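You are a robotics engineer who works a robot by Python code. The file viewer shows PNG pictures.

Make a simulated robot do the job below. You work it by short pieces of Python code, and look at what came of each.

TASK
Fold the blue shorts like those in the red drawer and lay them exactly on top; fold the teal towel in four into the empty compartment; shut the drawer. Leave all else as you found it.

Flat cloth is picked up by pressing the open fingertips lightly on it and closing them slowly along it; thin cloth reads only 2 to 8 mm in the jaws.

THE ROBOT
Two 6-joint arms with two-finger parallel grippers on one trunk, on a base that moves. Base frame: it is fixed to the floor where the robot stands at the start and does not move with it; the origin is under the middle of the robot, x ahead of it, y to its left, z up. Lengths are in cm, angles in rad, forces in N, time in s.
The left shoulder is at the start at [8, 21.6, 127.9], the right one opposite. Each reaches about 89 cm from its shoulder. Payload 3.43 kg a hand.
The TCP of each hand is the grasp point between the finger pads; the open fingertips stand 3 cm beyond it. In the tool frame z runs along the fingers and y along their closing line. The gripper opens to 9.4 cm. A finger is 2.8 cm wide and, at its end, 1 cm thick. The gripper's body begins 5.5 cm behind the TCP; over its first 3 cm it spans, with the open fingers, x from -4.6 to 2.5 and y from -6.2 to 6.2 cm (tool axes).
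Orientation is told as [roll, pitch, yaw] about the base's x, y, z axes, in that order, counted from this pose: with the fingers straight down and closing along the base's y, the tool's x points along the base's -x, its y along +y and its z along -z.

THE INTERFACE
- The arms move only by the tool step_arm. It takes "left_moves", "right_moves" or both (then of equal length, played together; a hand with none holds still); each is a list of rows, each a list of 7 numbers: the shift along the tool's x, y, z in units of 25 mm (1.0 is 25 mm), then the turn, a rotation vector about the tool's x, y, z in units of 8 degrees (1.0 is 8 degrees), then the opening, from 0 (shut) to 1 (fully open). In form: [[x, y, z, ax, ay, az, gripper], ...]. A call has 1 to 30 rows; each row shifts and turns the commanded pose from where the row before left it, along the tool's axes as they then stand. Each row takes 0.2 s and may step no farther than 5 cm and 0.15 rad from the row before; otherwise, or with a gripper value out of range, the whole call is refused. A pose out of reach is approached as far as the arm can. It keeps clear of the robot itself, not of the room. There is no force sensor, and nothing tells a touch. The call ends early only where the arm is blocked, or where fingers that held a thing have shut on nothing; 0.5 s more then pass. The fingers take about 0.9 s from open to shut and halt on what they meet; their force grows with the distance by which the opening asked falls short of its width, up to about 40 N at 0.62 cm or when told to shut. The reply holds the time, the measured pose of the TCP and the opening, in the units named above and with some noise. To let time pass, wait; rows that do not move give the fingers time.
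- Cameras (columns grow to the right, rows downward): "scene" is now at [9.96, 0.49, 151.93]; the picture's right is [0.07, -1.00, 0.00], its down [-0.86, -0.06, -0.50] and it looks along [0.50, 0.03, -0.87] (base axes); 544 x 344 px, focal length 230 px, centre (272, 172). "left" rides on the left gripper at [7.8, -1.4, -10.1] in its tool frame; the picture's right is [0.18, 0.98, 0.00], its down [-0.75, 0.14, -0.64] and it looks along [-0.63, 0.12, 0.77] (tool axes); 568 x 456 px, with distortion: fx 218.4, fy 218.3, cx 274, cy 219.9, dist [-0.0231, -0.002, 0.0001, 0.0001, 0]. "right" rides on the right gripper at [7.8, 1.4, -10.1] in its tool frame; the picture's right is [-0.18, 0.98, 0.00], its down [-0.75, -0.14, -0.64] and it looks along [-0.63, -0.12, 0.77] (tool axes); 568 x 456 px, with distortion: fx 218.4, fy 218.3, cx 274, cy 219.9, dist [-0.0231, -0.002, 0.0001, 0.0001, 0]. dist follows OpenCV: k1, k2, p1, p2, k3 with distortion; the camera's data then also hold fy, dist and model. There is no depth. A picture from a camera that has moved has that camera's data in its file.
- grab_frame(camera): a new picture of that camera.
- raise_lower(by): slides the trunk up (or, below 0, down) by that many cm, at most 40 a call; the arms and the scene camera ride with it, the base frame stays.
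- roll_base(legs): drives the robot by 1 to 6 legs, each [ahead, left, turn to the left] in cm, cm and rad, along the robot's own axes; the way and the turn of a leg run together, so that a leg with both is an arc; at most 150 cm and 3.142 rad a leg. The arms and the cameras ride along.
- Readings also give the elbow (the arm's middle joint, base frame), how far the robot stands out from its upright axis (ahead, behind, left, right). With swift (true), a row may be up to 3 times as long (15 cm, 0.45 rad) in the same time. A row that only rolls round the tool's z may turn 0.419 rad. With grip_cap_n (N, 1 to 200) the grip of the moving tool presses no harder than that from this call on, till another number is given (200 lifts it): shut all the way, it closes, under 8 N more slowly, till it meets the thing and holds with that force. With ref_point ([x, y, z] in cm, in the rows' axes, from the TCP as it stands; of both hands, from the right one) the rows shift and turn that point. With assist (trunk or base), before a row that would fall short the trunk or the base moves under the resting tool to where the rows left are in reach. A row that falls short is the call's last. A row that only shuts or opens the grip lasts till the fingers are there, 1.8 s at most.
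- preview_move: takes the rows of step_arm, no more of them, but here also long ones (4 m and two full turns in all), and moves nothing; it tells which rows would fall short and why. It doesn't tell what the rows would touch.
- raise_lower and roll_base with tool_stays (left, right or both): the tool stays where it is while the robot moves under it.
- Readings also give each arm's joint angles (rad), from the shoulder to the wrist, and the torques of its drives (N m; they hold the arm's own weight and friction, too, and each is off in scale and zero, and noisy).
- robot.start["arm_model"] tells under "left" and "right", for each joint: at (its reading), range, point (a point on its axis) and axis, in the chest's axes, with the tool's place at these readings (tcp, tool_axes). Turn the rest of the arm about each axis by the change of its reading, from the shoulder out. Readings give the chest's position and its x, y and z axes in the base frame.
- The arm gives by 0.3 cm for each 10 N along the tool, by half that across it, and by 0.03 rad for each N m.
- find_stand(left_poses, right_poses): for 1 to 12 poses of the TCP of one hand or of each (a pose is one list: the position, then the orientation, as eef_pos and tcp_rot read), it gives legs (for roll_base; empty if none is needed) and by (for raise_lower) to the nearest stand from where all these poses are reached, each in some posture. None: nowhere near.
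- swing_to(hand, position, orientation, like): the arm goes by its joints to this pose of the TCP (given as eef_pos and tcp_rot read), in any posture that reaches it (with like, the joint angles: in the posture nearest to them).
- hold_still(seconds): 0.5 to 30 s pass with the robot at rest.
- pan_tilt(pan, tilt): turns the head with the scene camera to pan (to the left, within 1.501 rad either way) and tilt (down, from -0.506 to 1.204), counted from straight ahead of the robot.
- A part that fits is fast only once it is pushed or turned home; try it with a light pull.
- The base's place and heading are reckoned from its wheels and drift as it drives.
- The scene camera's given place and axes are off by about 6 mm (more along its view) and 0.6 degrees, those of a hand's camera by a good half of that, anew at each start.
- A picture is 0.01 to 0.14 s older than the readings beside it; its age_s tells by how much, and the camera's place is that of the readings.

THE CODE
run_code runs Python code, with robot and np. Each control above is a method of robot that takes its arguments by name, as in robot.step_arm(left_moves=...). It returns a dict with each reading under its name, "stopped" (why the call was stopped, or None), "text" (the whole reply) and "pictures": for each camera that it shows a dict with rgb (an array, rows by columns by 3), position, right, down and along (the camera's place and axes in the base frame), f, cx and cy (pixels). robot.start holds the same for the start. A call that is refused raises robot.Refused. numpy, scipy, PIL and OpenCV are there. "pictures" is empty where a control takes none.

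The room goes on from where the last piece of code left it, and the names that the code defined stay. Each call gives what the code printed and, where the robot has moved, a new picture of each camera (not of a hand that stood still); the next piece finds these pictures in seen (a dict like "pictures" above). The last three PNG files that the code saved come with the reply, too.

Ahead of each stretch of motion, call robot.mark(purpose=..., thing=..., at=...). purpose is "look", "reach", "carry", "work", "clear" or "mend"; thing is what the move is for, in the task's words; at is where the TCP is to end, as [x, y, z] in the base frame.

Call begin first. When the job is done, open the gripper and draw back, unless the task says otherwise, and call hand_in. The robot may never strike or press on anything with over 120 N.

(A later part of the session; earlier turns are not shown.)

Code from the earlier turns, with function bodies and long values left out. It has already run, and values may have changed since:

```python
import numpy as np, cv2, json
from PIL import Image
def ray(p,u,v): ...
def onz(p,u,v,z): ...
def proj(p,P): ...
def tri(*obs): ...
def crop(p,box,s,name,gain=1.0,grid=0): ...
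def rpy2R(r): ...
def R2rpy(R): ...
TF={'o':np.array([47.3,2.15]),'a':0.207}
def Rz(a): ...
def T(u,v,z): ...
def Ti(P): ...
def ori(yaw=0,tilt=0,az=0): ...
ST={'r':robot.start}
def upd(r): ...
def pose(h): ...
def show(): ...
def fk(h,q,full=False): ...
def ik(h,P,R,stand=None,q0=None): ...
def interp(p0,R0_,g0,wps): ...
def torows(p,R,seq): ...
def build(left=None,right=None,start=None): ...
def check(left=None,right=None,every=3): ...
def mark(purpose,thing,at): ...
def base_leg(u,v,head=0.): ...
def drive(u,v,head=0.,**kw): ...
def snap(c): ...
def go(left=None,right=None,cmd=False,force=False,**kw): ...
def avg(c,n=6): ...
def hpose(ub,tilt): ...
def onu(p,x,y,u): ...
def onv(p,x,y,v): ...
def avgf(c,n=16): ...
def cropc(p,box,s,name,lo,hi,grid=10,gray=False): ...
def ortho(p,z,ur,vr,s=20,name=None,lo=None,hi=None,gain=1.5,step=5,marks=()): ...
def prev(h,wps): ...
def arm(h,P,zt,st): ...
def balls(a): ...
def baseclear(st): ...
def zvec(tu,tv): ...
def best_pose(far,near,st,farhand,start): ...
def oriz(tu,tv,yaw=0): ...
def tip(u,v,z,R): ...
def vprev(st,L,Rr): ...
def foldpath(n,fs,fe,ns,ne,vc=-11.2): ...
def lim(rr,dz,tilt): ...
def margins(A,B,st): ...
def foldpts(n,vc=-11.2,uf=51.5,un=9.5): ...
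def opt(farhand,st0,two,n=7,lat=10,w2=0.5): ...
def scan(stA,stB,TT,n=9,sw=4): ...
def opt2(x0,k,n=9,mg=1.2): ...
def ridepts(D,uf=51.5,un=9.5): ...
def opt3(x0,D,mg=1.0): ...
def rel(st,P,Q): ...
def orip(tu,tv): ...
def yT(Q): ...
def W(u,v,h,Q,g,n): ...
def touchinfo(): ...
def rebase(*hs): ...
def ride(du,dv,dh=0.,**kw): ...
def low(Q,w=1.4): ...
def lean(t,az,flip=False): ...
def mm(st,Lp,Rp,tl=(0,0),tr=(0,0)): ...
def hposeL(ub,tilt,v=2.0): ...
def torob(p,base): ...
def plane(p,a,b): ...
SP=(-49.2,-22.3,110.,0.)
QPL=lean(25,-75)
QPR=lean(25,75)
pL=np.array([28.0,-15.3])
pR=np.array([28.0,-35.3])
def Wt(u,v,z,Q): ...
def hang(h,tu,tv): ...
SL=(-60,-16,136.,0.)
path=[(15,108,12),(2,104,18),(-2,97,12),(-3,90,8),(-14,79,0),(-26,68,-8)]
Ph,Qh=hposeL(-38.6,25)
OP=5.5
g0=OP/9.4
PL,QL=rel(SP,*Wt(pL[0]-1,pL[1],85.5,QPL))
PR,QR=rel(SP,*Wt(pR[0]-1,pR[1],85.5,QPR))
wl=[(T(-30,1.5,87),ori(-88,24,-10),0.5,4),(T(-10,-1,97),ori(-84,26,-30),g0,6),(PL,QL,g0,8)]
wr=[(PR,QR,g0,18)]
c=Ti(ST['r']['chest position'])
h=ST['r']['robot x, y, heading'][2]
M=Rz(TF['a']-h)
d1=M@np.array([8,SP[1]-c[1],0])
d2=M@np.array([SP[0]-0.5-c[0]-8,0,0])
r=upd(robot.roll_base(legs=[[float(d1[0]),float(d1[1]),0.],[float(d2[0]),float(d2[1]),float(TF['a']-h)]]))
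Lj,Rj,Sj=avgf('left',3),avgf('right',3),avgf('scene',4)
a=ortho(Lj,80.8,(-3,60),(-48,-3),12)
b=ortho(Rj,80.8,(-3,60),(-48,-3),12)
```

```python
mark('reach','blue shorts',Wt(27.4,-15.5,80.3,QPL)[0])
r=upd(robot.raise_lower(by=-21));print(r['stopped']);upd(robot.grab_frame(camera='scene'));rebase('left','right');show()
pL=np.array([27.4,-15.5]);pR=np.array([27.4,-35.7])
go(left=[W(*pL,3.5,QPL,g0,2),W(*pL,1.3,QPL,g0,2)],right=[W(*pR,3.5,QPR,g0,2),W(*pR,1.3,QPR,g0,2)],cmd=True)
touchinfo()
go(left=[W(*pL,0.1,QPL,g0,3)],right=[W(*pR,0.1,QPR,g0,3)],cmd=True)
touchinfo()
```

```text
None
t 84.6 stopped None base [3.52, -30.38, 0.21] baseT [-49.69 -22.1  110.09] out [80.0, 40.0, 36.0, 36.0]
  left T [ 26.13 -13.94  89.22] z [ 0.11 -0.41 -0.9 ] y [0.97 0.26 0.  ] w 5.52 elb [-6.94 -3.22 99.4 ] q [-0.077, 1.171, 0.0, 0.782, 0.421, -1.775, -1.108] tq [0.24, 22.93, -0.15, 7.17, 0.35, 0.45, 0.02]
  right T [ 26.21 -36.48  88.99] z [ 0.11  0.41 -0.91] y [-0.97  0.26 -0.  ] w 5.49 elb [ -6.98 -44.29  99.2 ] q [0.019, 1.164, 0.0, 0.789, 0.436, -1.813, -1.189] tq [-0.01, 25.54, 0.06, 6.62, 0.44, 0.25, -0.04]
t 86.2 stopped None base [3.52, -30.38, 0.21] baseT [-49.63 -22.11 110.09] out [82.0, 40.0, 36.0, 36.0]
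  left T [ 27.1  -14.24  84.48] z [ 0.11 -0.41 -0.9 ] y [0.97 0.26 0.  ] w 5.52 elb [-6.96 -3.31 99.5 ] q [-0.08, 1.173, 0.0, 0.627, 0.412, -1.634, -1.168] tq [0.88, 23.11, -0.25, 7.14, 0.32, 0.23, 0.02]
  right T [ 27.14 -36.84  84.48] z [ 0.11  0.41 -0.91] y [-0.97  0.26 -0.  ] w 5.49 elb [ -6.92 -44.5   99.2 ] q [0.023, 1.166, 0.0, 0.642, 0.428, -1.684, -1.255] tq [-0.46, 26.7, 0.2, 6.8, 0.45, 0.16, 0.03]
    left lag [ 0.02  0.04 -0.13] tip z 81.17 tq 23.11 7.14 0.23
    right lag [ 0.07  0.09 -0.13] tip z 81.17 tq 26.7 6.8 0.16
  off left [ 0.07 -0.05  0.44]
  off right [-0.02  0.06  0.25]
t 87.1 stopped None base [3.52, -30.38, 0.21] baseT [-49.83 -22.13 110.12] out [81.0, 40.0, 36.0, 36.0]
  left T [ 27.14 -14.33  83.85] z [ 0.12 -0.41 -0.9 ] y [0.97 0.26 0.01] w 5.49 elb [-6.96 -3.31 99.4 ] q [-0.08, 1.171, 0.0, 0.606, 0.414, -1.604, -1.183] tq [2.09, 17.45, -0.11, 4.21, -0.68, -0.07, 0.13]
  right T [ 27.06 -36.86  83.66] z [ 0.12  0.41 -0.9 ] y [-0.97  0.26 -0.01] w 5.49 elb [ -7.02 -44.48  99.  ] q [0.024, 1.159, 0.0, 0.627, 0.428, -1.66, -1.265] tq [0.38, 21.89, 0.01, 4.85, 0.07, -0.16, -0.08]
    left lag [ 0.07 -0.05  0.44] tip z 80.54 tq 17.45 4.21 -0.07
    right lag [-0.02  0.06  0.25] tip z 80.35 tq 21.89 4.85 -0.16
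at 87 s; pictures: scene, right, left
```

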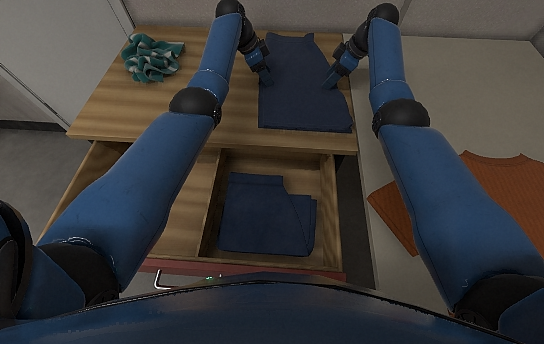

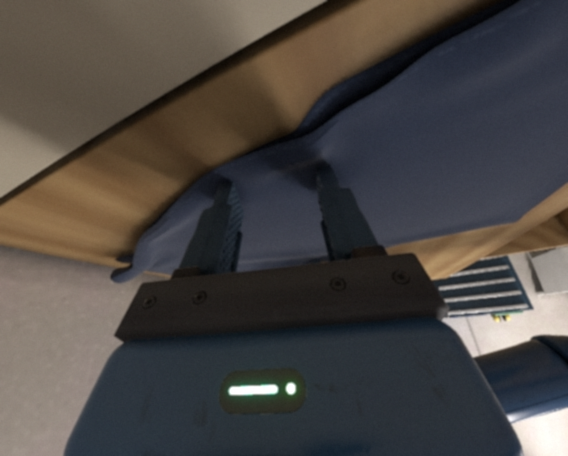

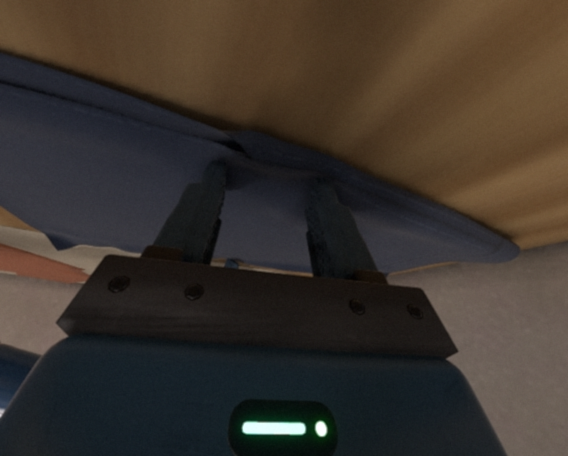

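```python
mark('work','blue shorts',W(*pL,0.15,QPL,0,1)[0])
go(left=[W(*pL,0.2,QPL,0,11),W(*pL,0.2,QPL,0,1)],right=[W(*pR,0.1,QPR,0,11),W(*pR,0.1,QPR,0,1)],cmd=True)
touchinfo()
Ld,Rd=avgf('left',3),avgf('right',3)
crop(Ld,(120,60,440,290),4,'a.png',1.8,20);crop(Rd,(120,60,440,290),4,'b.png',1.6,20)
```

```text
off left [-0.05  0.04  0.26]
  off right [0.   0.15 0.25]
t 97.3 stopped None base [3.52, -30.37, 0.21] baseT [-49.78 -22.1  110.09] out [81.0, 40.0, 36.0, 36.0]
  left T [ 27.03 -14.23  83.77] z [ 0.12 -0.41 -0.9 ] y [0.97 0.26 0.  ] w 0.34 elb [-6.96 -3.31 99.3 ] q [-0.079, 1.168, 0.0, 0.609, 0.414, -1.613, -1.176] tq [1.77, 18.89, -0.24, 4.76, -0.56, 0.02, 0.01]
  right T [ 27.07 -36.77  83.66] z [ 0.11  0.41 -0.9 ] y [-0.97  0.26 -0.  ] w 0.34 elb [ -7.02 -44.48  99.  ] q [0.023, 1.161, 0.0, 0.623, 0.428, -1.662, -1.265] tq [1.15, 22.53, 0.08, 5.09, -0.29, -0.07, 0.04]
    left lag [-0.05  0.04  0.26] tip z 80.46 tq 18.89 4.76 0.02
    right lag [0.   0.15 0.25] tip z 80.35 tq 22.53 5.09 -0.07
at 97 s; pictures: scene, right, left, a.png, b.png
```

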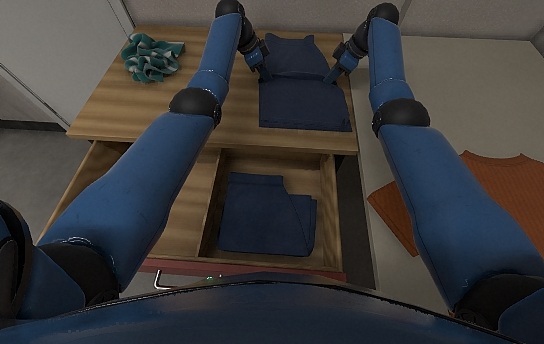

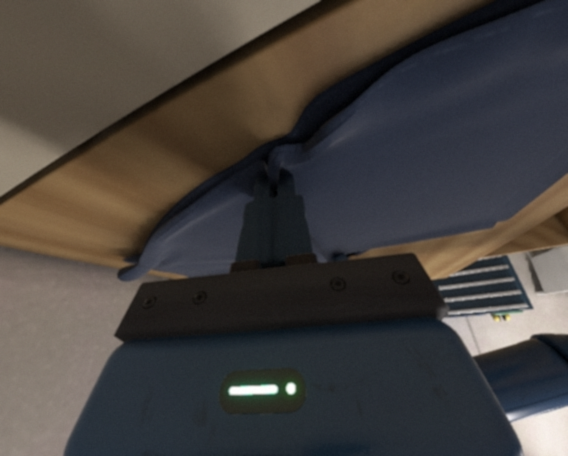

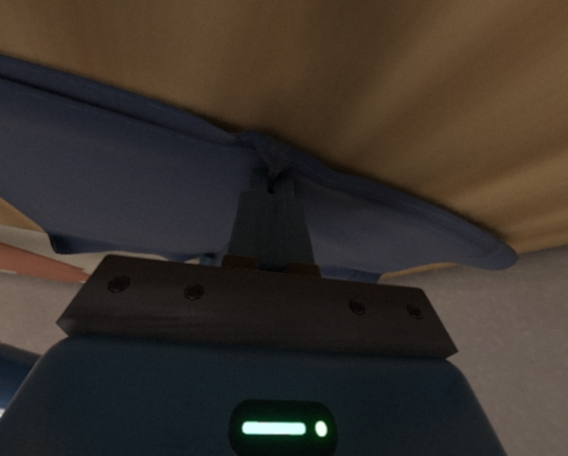

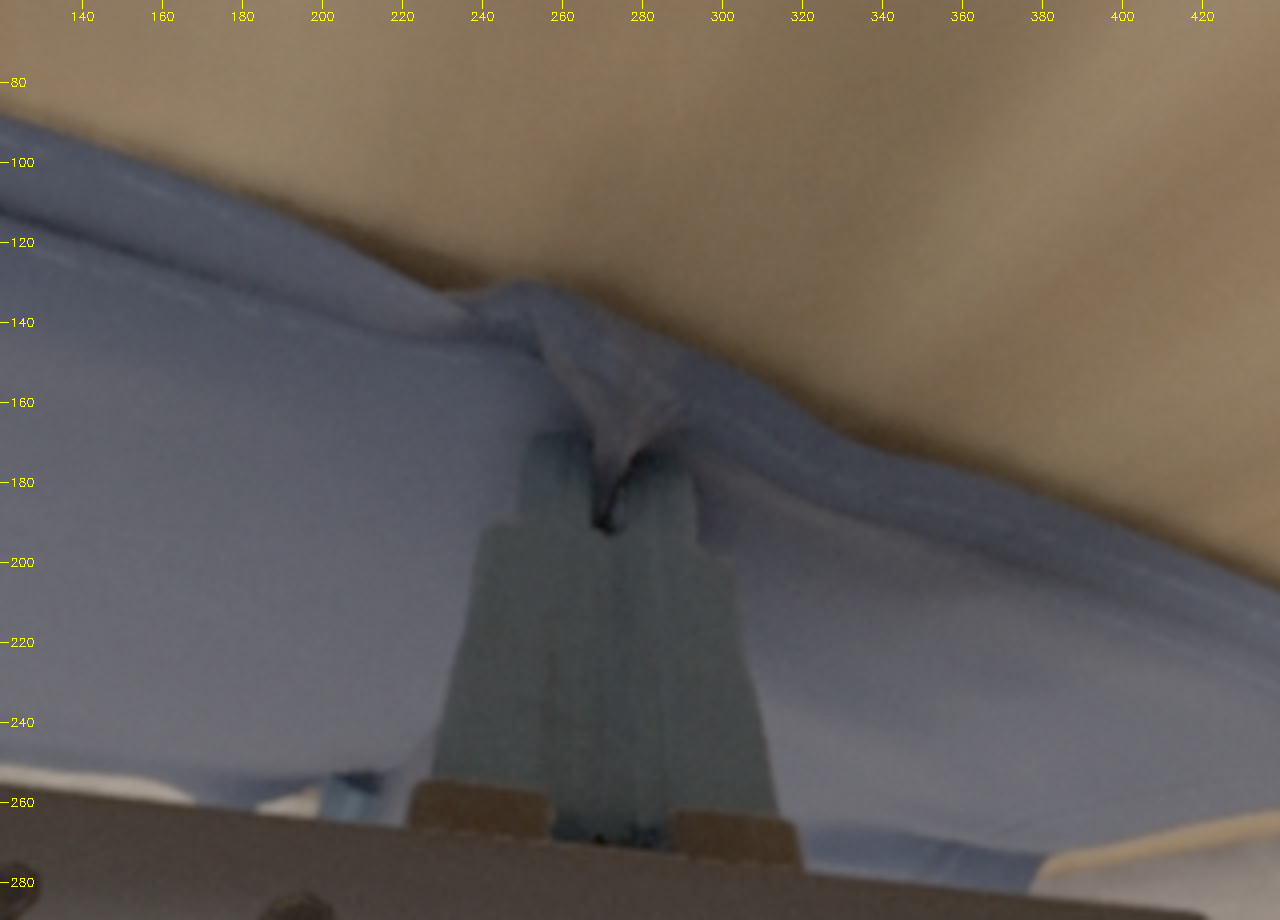

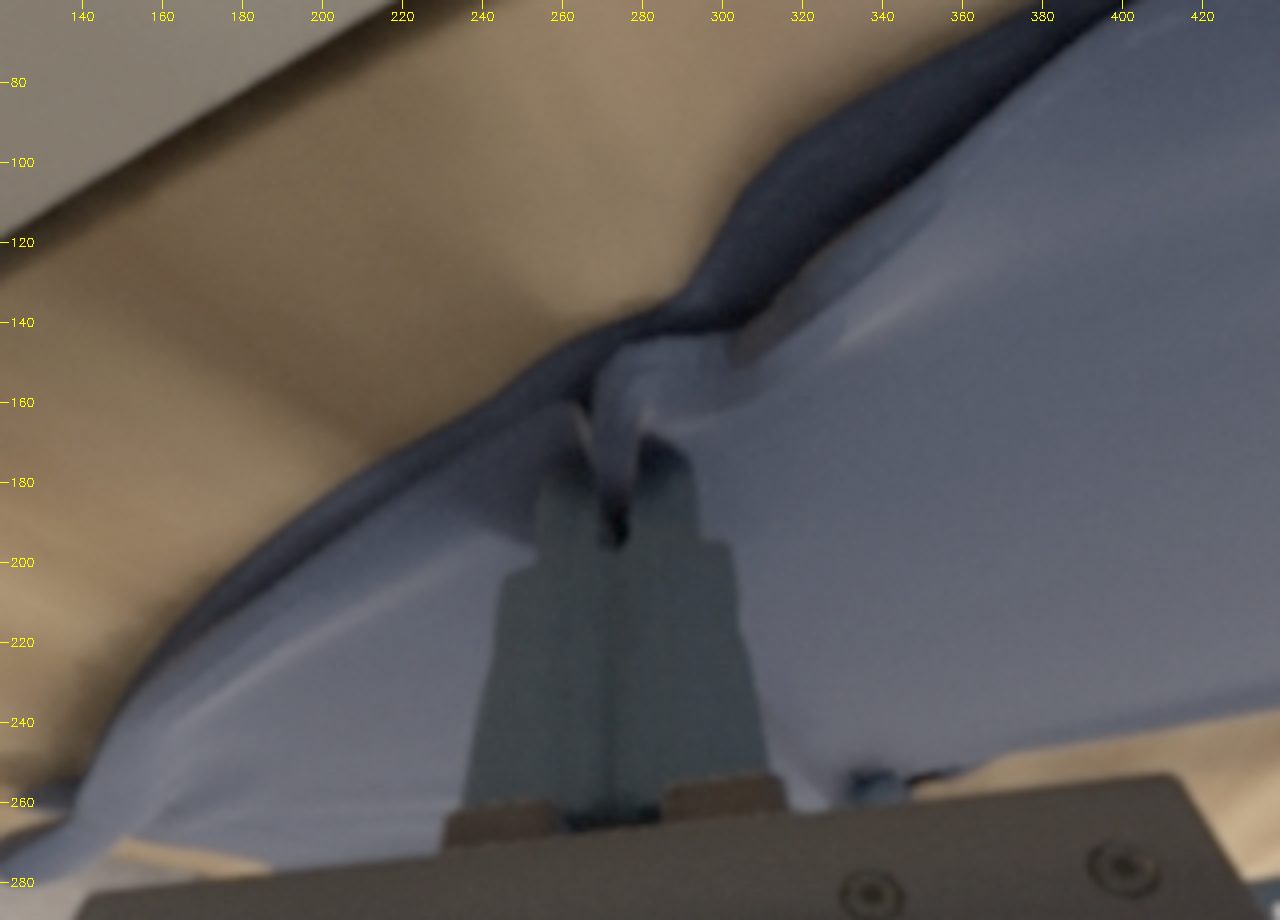

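```python
mark('mend','blue shorts',W(27.4,-12,3,QPL,0,1)[0])
dl=np.array([0.04,0])
wl=[W(*(pL+[0,.1]),0.3,QPL,0.1,1),W(*(pL+[0,.5]),0.3,QPL,g0,6),W(*(pL+[0,.6]),0.3,QPL,g0,2),W(*(pL+[0,.8]),3.0,QPL,g0,2)]
wr=[W(*(pR-[0,.1]),0.2,QPR,0.1,1),W(*(pR-[0,.5]),0.2,QPR,g0,6),W(*(pR-[0,.6]),0.2,QPR,g0,2),W(*(pR-[0,.8]),3.0,QPR,g0,2)]
QEL=oriz(14,-8,0);QER=oriz(12,8,0)
OP=4.2;g1=OP/9.4
wl+=[W(26.4,-12.5,3.2,oriz(17,-8,0),g1,10)];wr+=[W(26.4,-38.5,3.2,oriz(15,8,0),g1,10)]
go(left=wl,right=wr,cmd=True)
Lk,Rk,Sk=avgf('left',3),avgf('right',3),avgf('scene',4)
a=ortho(Lk,80.5,(15,40),(-24,-3),24,gain=1.8);b=ortho(Rk,80.4,(15,40),(-48,-27),24)
Image.fromarray(np.hstack([a,b])).save('b.png')
ortho(Sk,80.6,(-5,63),(-48,0),14,'c.png')
```

```text
t 102.3 stopped None base [3.52, -30.38, 0.21] baseT [-49.64 -22.1  110.09] out [78.0, 40.0, 36.0, 36.0]
  left T [ 25.55 -12.01  86.3 ] z [ 0.29 -0.13 -0.95] y [ 0.04  0.99 -0.13] w 4.17 elb [-9.68 -5.09 93.4 ] q [-0.143, 0.991, 0.0, 1.094, 0.091, -1.77, 0.155] tq [0.18, 22.18, -0.43, 6.46, 0.14, 0.52, -0.04]
  right T [ 25.73 -38.77  86.35] z [ 0.26  0.13 -0.96] y [-0.03  0.99  0.13] w 4.31 elb [ -9.16 -42.5   93.8 ] q [-0.035, 1.004, 0.0, 1.075, 0.127, -1.808, 0.066] tq [0.16, 25.25, 0.0, 6.62, 0.23, 0.31, -0.04]
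at 102 s; pictures: scene, right, left, b.png, c.png
```

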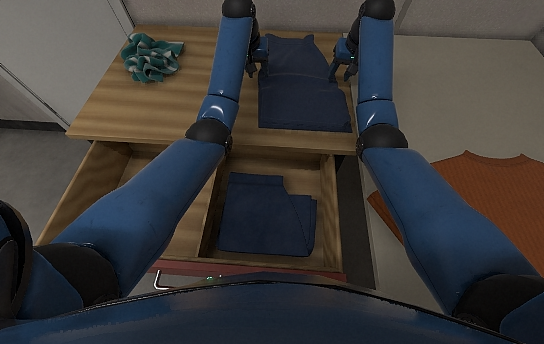

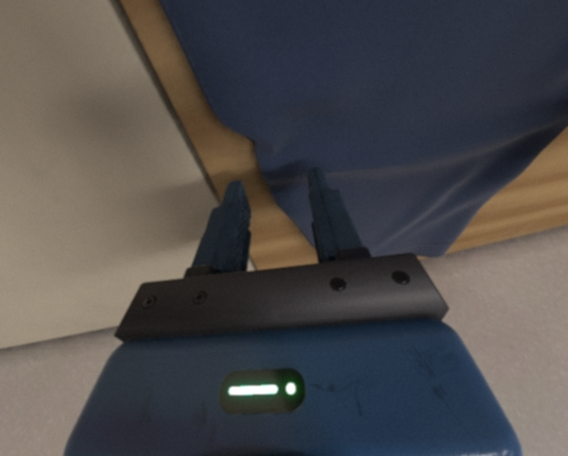

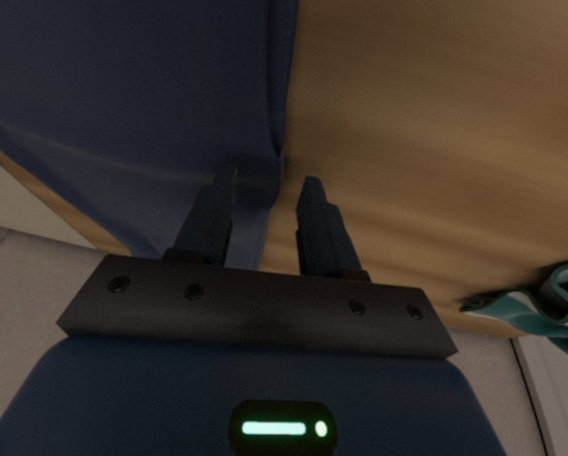

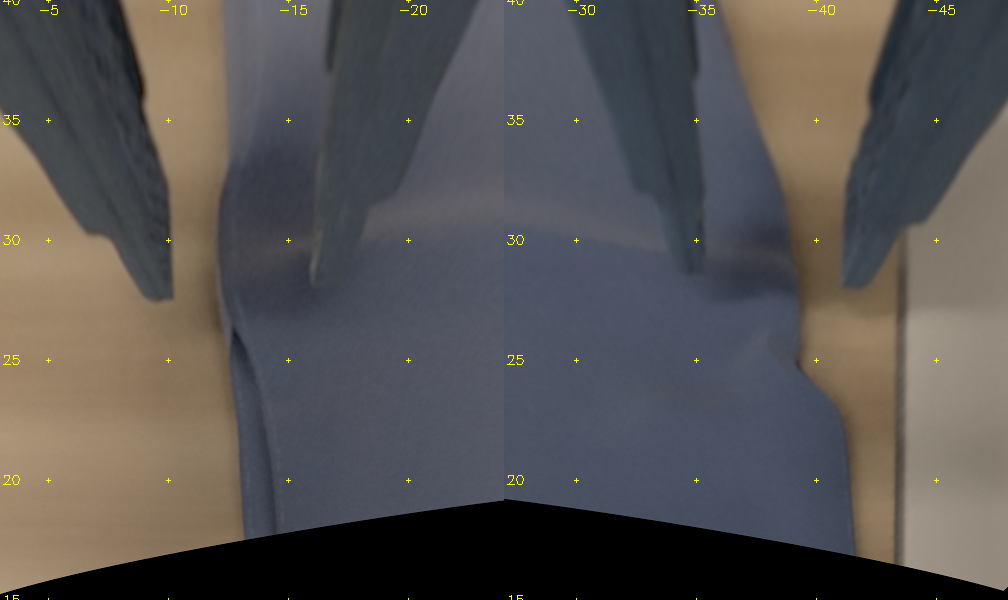

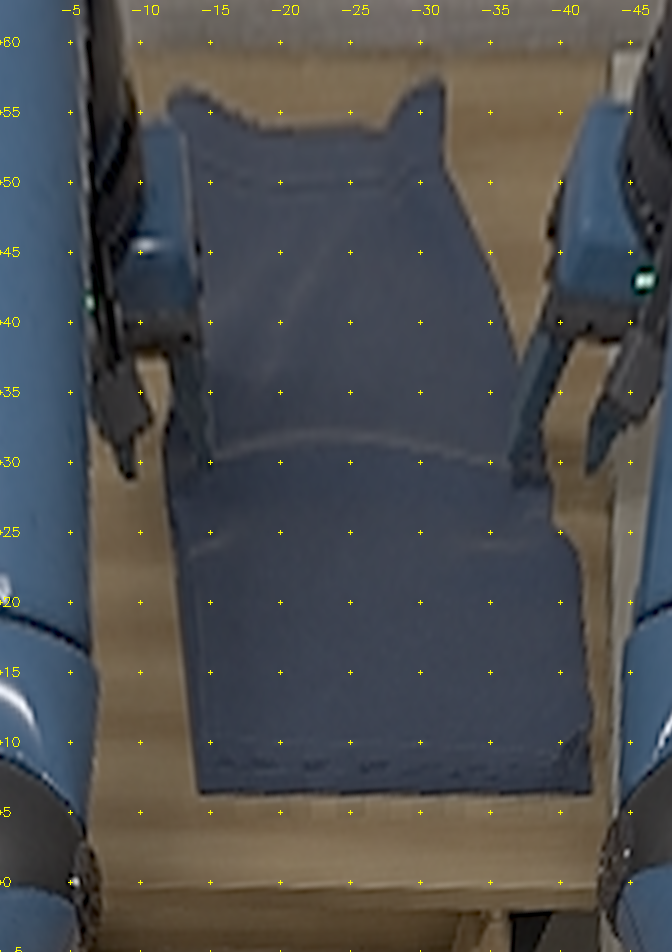

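```python
def E(h,u,vin,d,zlow,tu,th,n,g=None):
    """edge pinch pose: inner pad at vin, opening d, outer finger's lowest point at zlow"""
    sg=1 if h=='left' else -1
    Q=oriz(tu,-sg*th,0)
    zc=zlow+low(Q)+(d/2+1)*abs(Q[2,1])
    return (tip(u,vin+sg*d/2,zc,Q),Q,d/9.4 if g is None else g,n)
uF=27.4
mark('reach','blue shorts',E('left',uF,-15,4.2,79.7,13,6,1)[0])
go(left=[E('left',uF,-15,4.2,81.3,14,6,2),E('left',uF,-15,4.2,79.72,13,6,3)],right=[E('right',uF,-36.4,4.2,81.3,12,6,2),E('right',uF,-36.4,4.2,79.72,11,6,3)],cmd=True)
touchinfo()
Ld,Rd=avgf('left',3),avgf('right',3)
crop(Ld,(160,80,400,280),5,'a.png',1.8,20);crop(Rd,(160,80,400,280),5,'b.png',1.6,20)
```

```text
off left [0.03 0.07 0.27]
t 103.9 stopped None base [3.52, -30.38, 0.21] baseT [-49.78 -22.09 110.11] out [80.0, 40.0, 36.0, 36.0]
  left T [ 26.76 -12.52  83.52] z [ 0.23 -0.1  -0.97] y [ 0.02  0.99 -0.1 ] w 4.17 elb [-8.57 -5.63 95.9 ] q [-0.154, 1.068, 0.0, 0.853, 0.065, -1.679, 0.159] tq [0.28, 18.98, -0.27, 4.61, 0.02, 0.28, 0.02]
  right T [ 26.84 -38.72  83.43] z [ 0.2   0.1  -0.97] y [-0.02  0.99  0.1 ] w 4.31 elb [ -8.17 -42.19  95.9 ] q [-0.044, 1.066, 0.0, 0.855, 0.093, -1.719, 0.056] tq [-0.1, 21.8, 0.17, 4.93, -0.01, -0.04, 0.05]
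    left lag [0.03 0.07 0.27] tip z 80.29 tq 18.98 4.61 0.28
    right lag [0.01 0.09 0.2 ] tip z 80.23 tq 21.8 4.93 -0.04
at 104 s; pictures: scene, right, left, a.png, b.png
```

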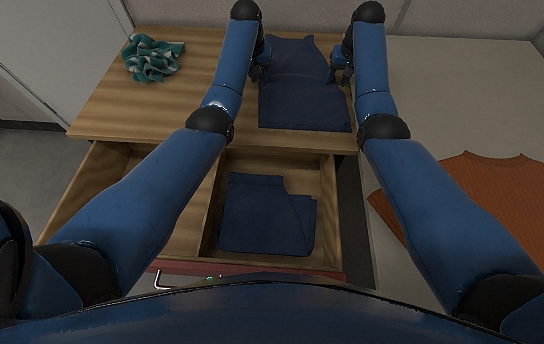

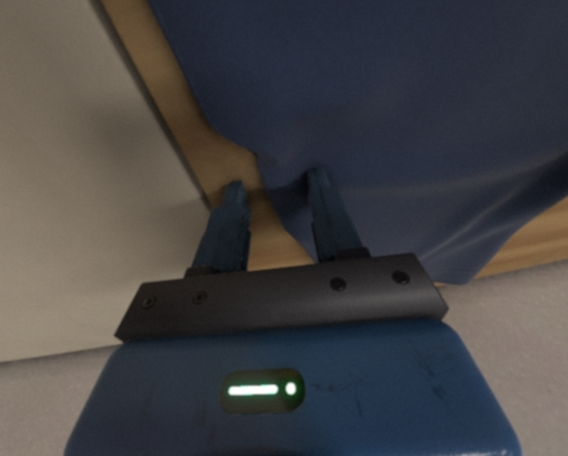

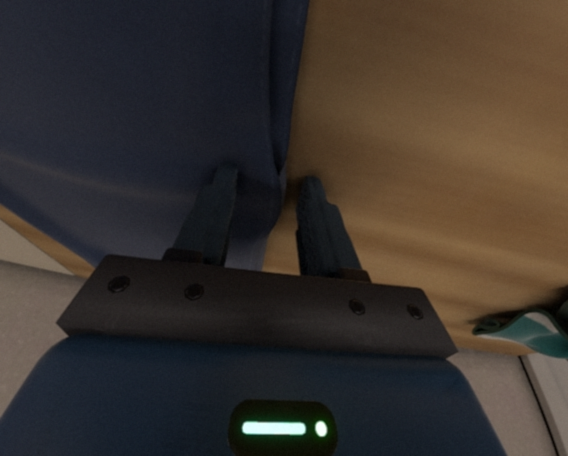

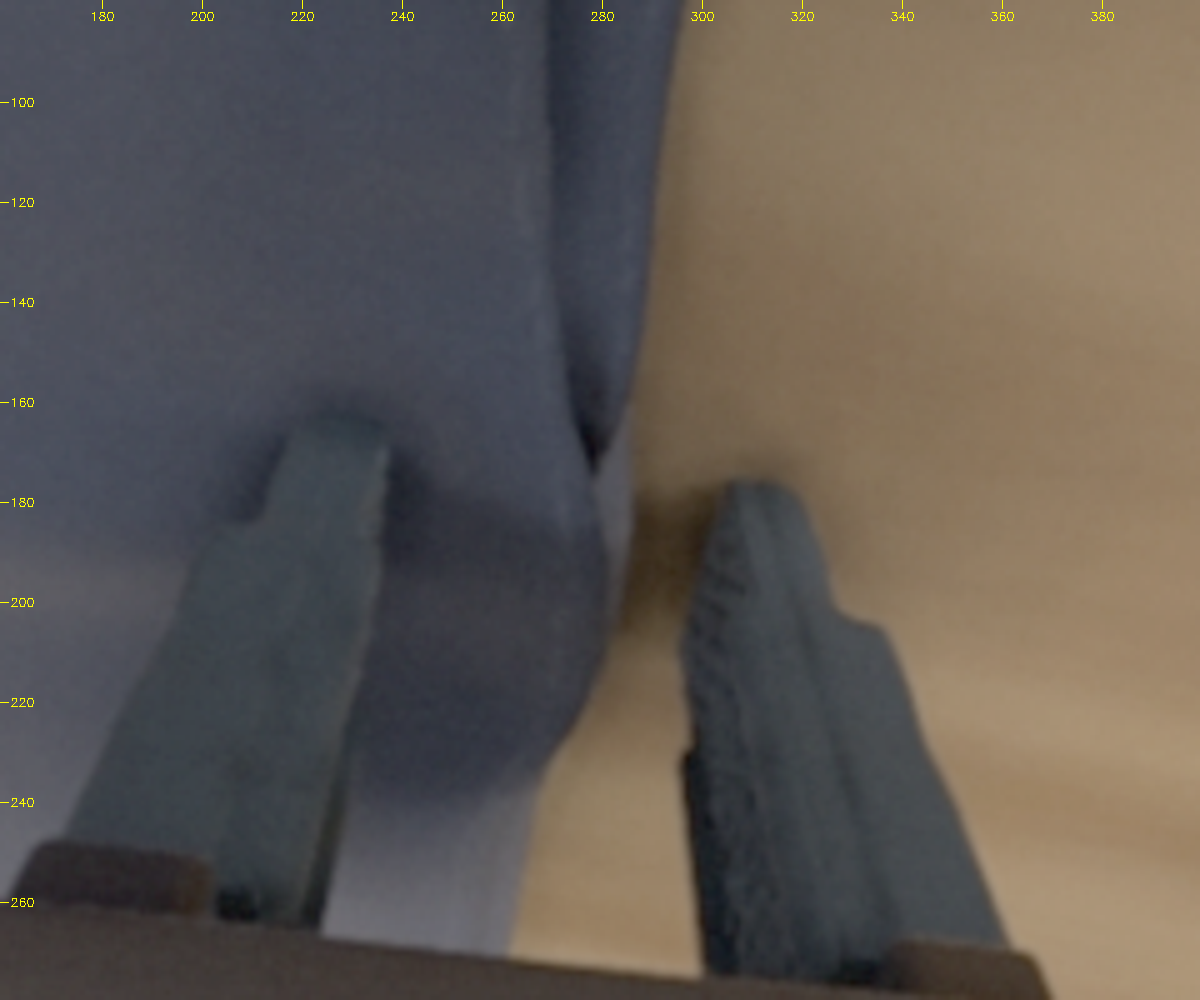

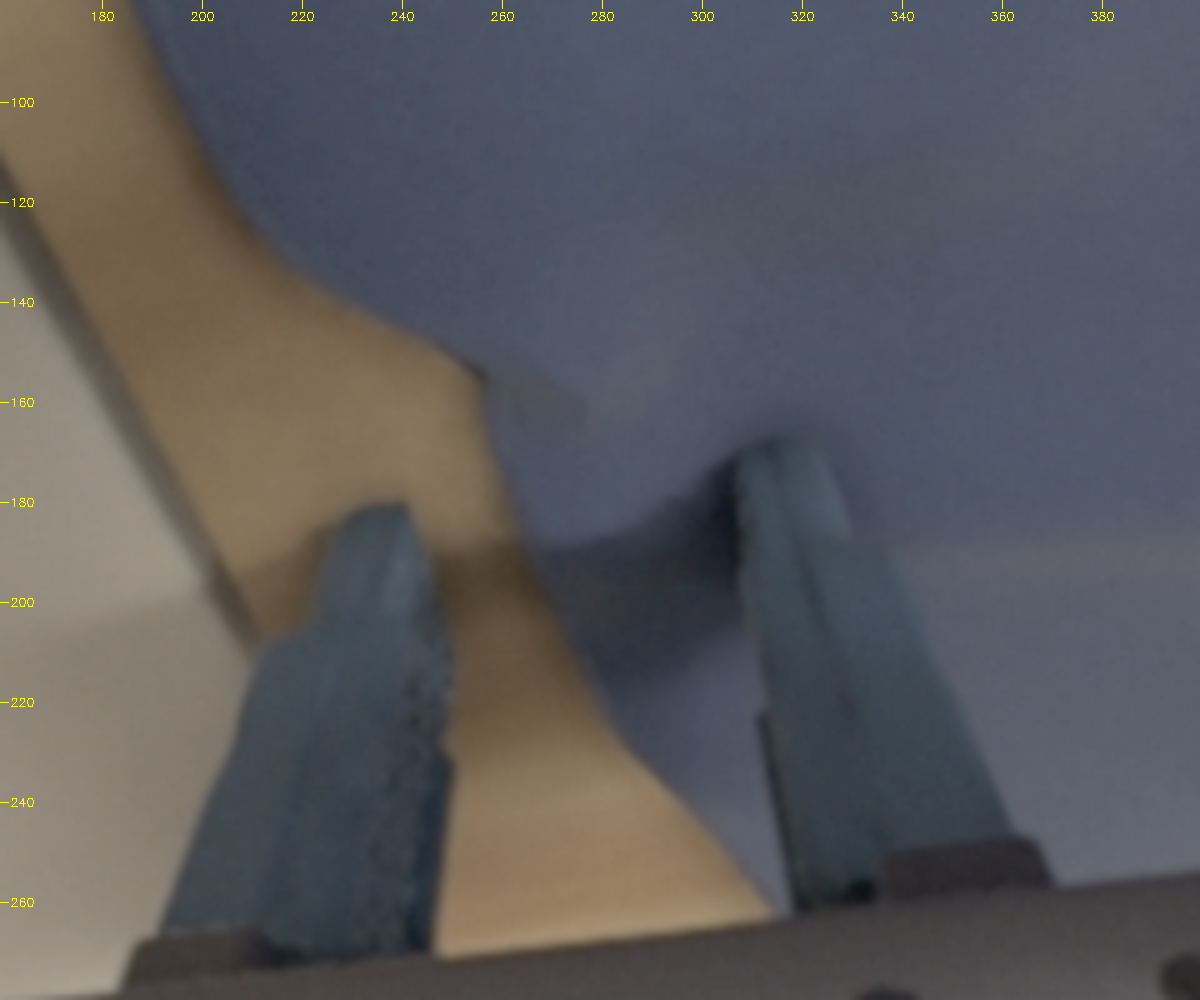

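```python
mark('work','blue shorts',E('left',uF,-15,0.7,79.7,13,11,1)[0])
def closeseq(h,vin,tu):
    return [E(h,uF,vin,4.0,79.72,tu,6,1,g=3.4/9.4),E(h,uF,vin,2.6,79.72,tu,7,3,g=2.0/9.4),E(h,uF,vin,1.4,79.72,tu,9.5,3,g=0.8/9.4),E(h,uF,vin,0.7,79.78,tu,11,2,g=0),E(h,uF,vin,0.7,79.85,tu,11,2,g=0)]
go(left=closeseq('left',-15,13),right=closeseq('right',-36.4,11),cmd=True)
touchinfo()
Ld,Rd=avgf('left',3),avgf('right',3)
crop(Ld,(160,80,400,280),5,'a.png',1.8,20);crop(Rd,(160,80,400,280),5,'b.png',1.6,20)
```

```text
off left [0.04 0.1  0.46]
  off right [0.06 0.15 0.47]
t 106.1 stopped None base [3.53, -30.37, 0.21] baseT [-49.82 -22.08 110.09] out [80.0, 40.0, 36.0, 36.0]
  left T [ 26.78 -14.    83.74] z [ 0.23 -0.19 -0.95] y [ 0.04  0.98 -0.19] w 0.39 elb [-8.64 -5.51 95.7 ] q [-0.15, 1.061, 0.0, 0.864, 0.154, -1.66, 0.164] tq [-0.02, 17.02, -0.31, 3.32, 0.03, -0.43, 0.06]
  right T [ 26.9  -37.17  83.73] z [ 0.19  0.18 -0.96] y [-0.03  0.98  0.18] w 0.25 elb [ -8.   -42.33  96.2 ] q [-0.04, 1.077, 0.0, 0.836, 0.18, -1.709, 0.07] tq [-0.29, 19.9, 0.37, 3.76, -0.02, -0.46, -0.07]
    left lag [0.04 0.1  0.46] tip z 80.55 tq 17.02 3.32 -0.43
    right lag [0.06 0.15 0.47] tip z 80.57 tq 19.9 3.76 -0.46
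at 106 s; pictures: scene, right, left, a.png, b.png
```

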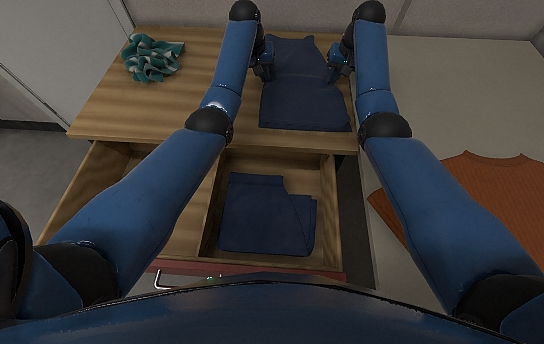

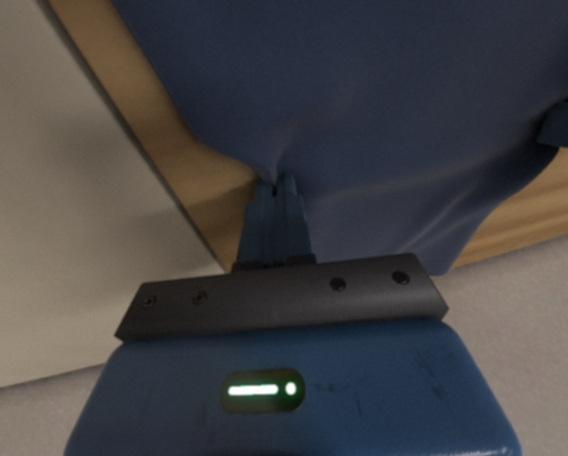

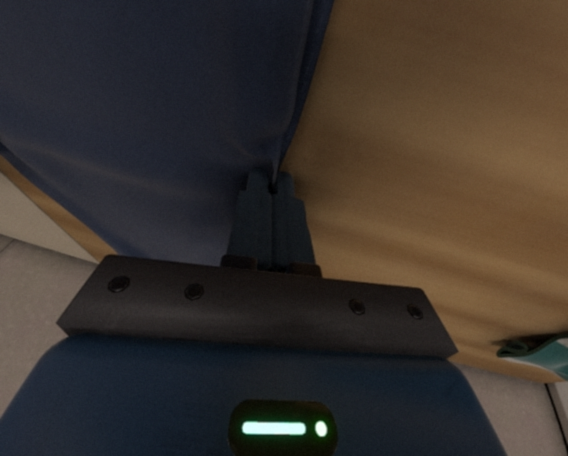

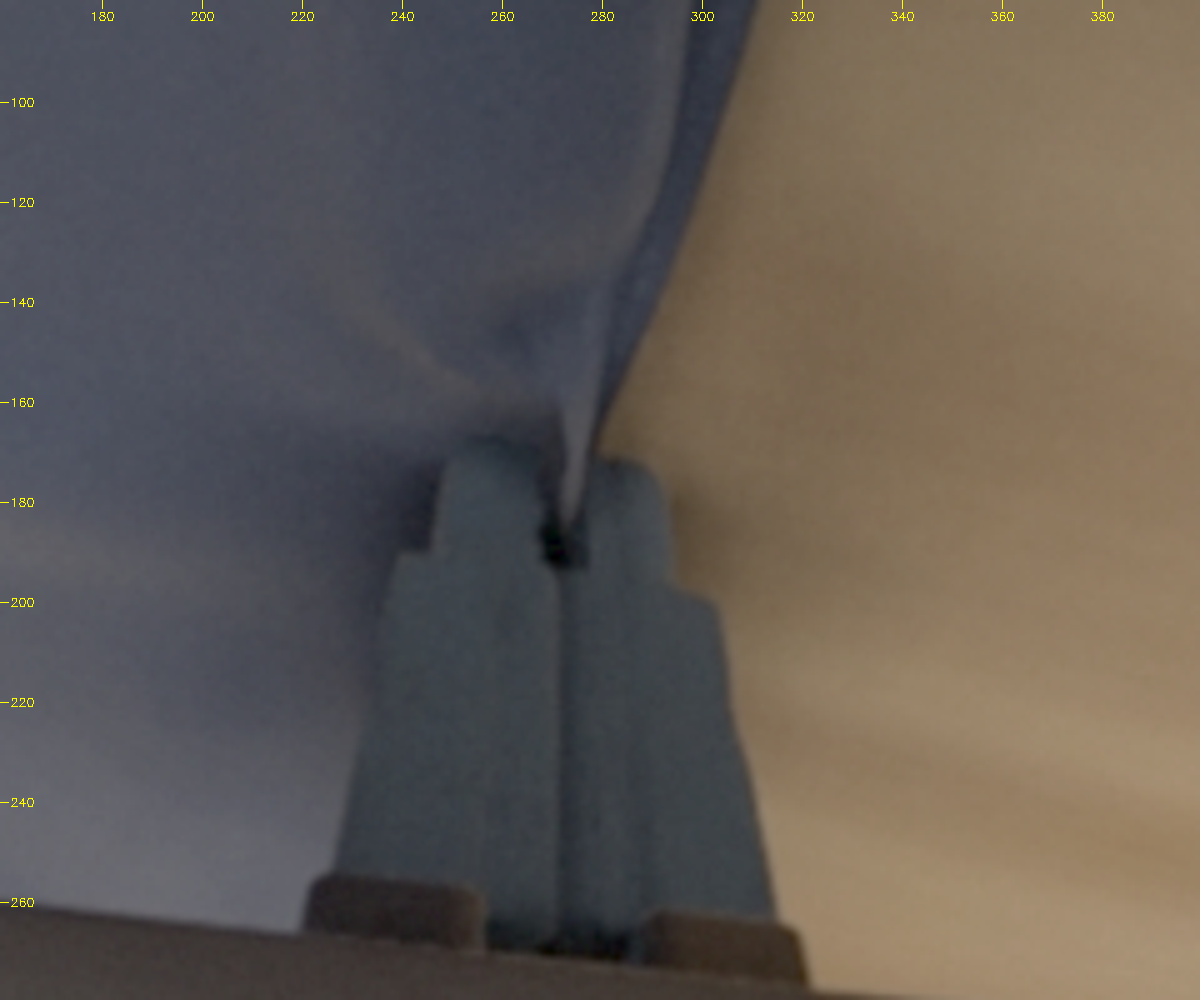

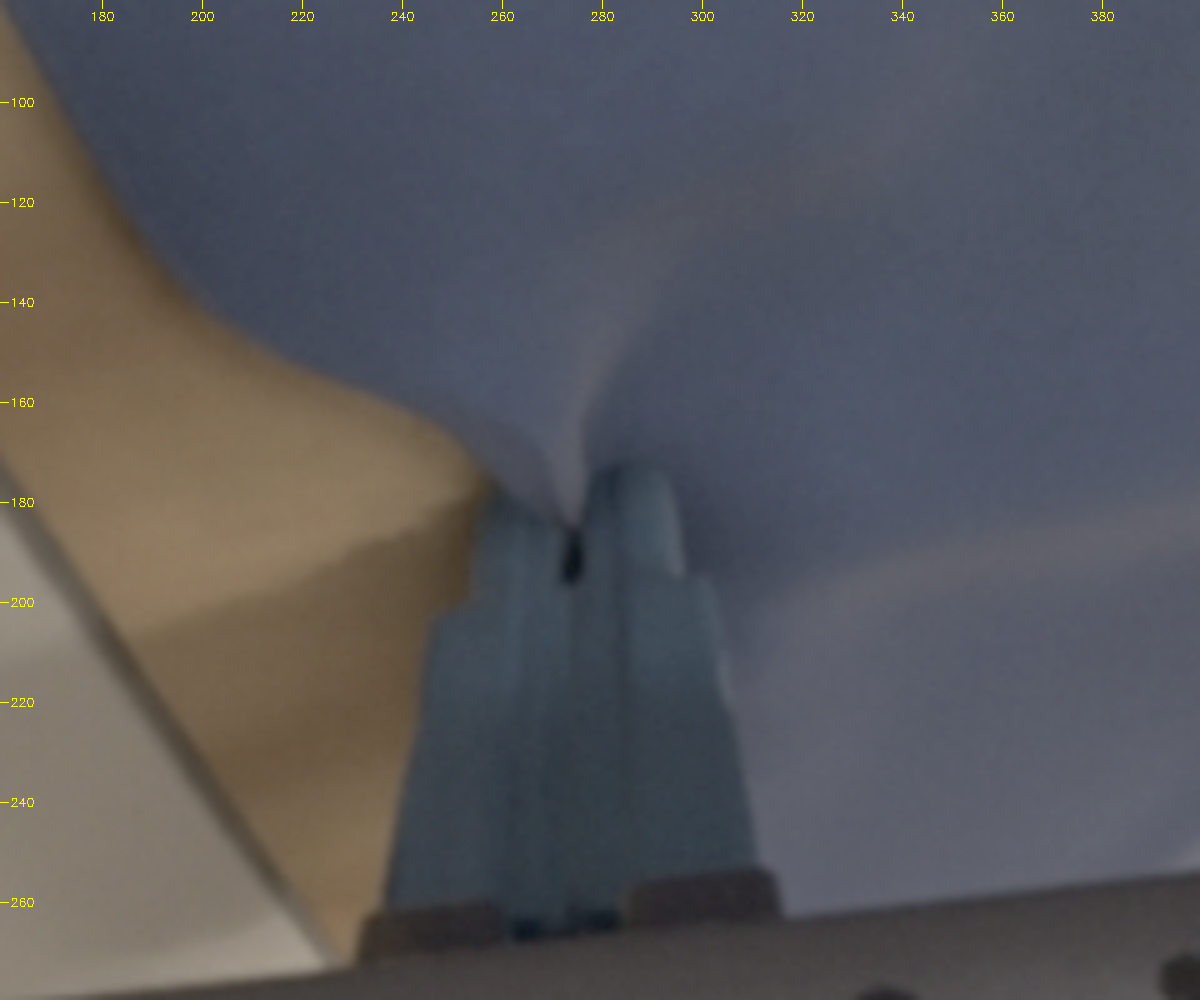

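```python
mark('carry','blue shorts',E('left',26.8,-15,0.7,85,17,14,1)[0])
go(left=[E('left',26.8,-15,0.7,85,17,14,5,g=0)],right=[E('right',26.8,-36.4,0.7,85,16,14,5,g=0)],cmd=True)
Ld,Rd,Sk=avgf('left',3),avgf('right',3),avgf('scene',4)
crop(Ld,(100,20,440,280),4,'a.png',1.8,20);crop(Rd,(100,20,440,280),4,'b.png',1.6,20);crop(Sk,(230,15,390,150),8,'c.png',1.8,20)
```

```text
t 107.6 stopped None base [3.52, -30.38, 0.21] baseT [-49.63 -22.11 110.09] out [79.0, 40.0, 36.0, 36.0]
  left T [ 26.02 -13.88  88.37] z [ 0.28 -0.23 -0.93] y [ 0.07  0.97 -0.22] w 0.39 elb [-8.95 -5.04 94.8 ] q [-0.138, 1.037, 0.0, 1.058, 0.197, -1.766, 0.173] tq [0.01, 23.33, -0.19, 6.92, 0.1, 0.67, 0.05]
  right T [ 26.09 -37.33  88.41] z [ 0.26  0.23 -0.94] y [-0.06  0.97  0.22] w 0.25 elb [ -8.61 -42.82  94.8 ] q [-0.026, 1.037, 0.0, 1.065, 0.23, -1.813, 0.082] tq [0.11, 25.17, 0.08, 6.6, 0.26, 0.38, 0.0]
at 108 s; pictures: scene, right, left, a.png, b.png, c.png
```

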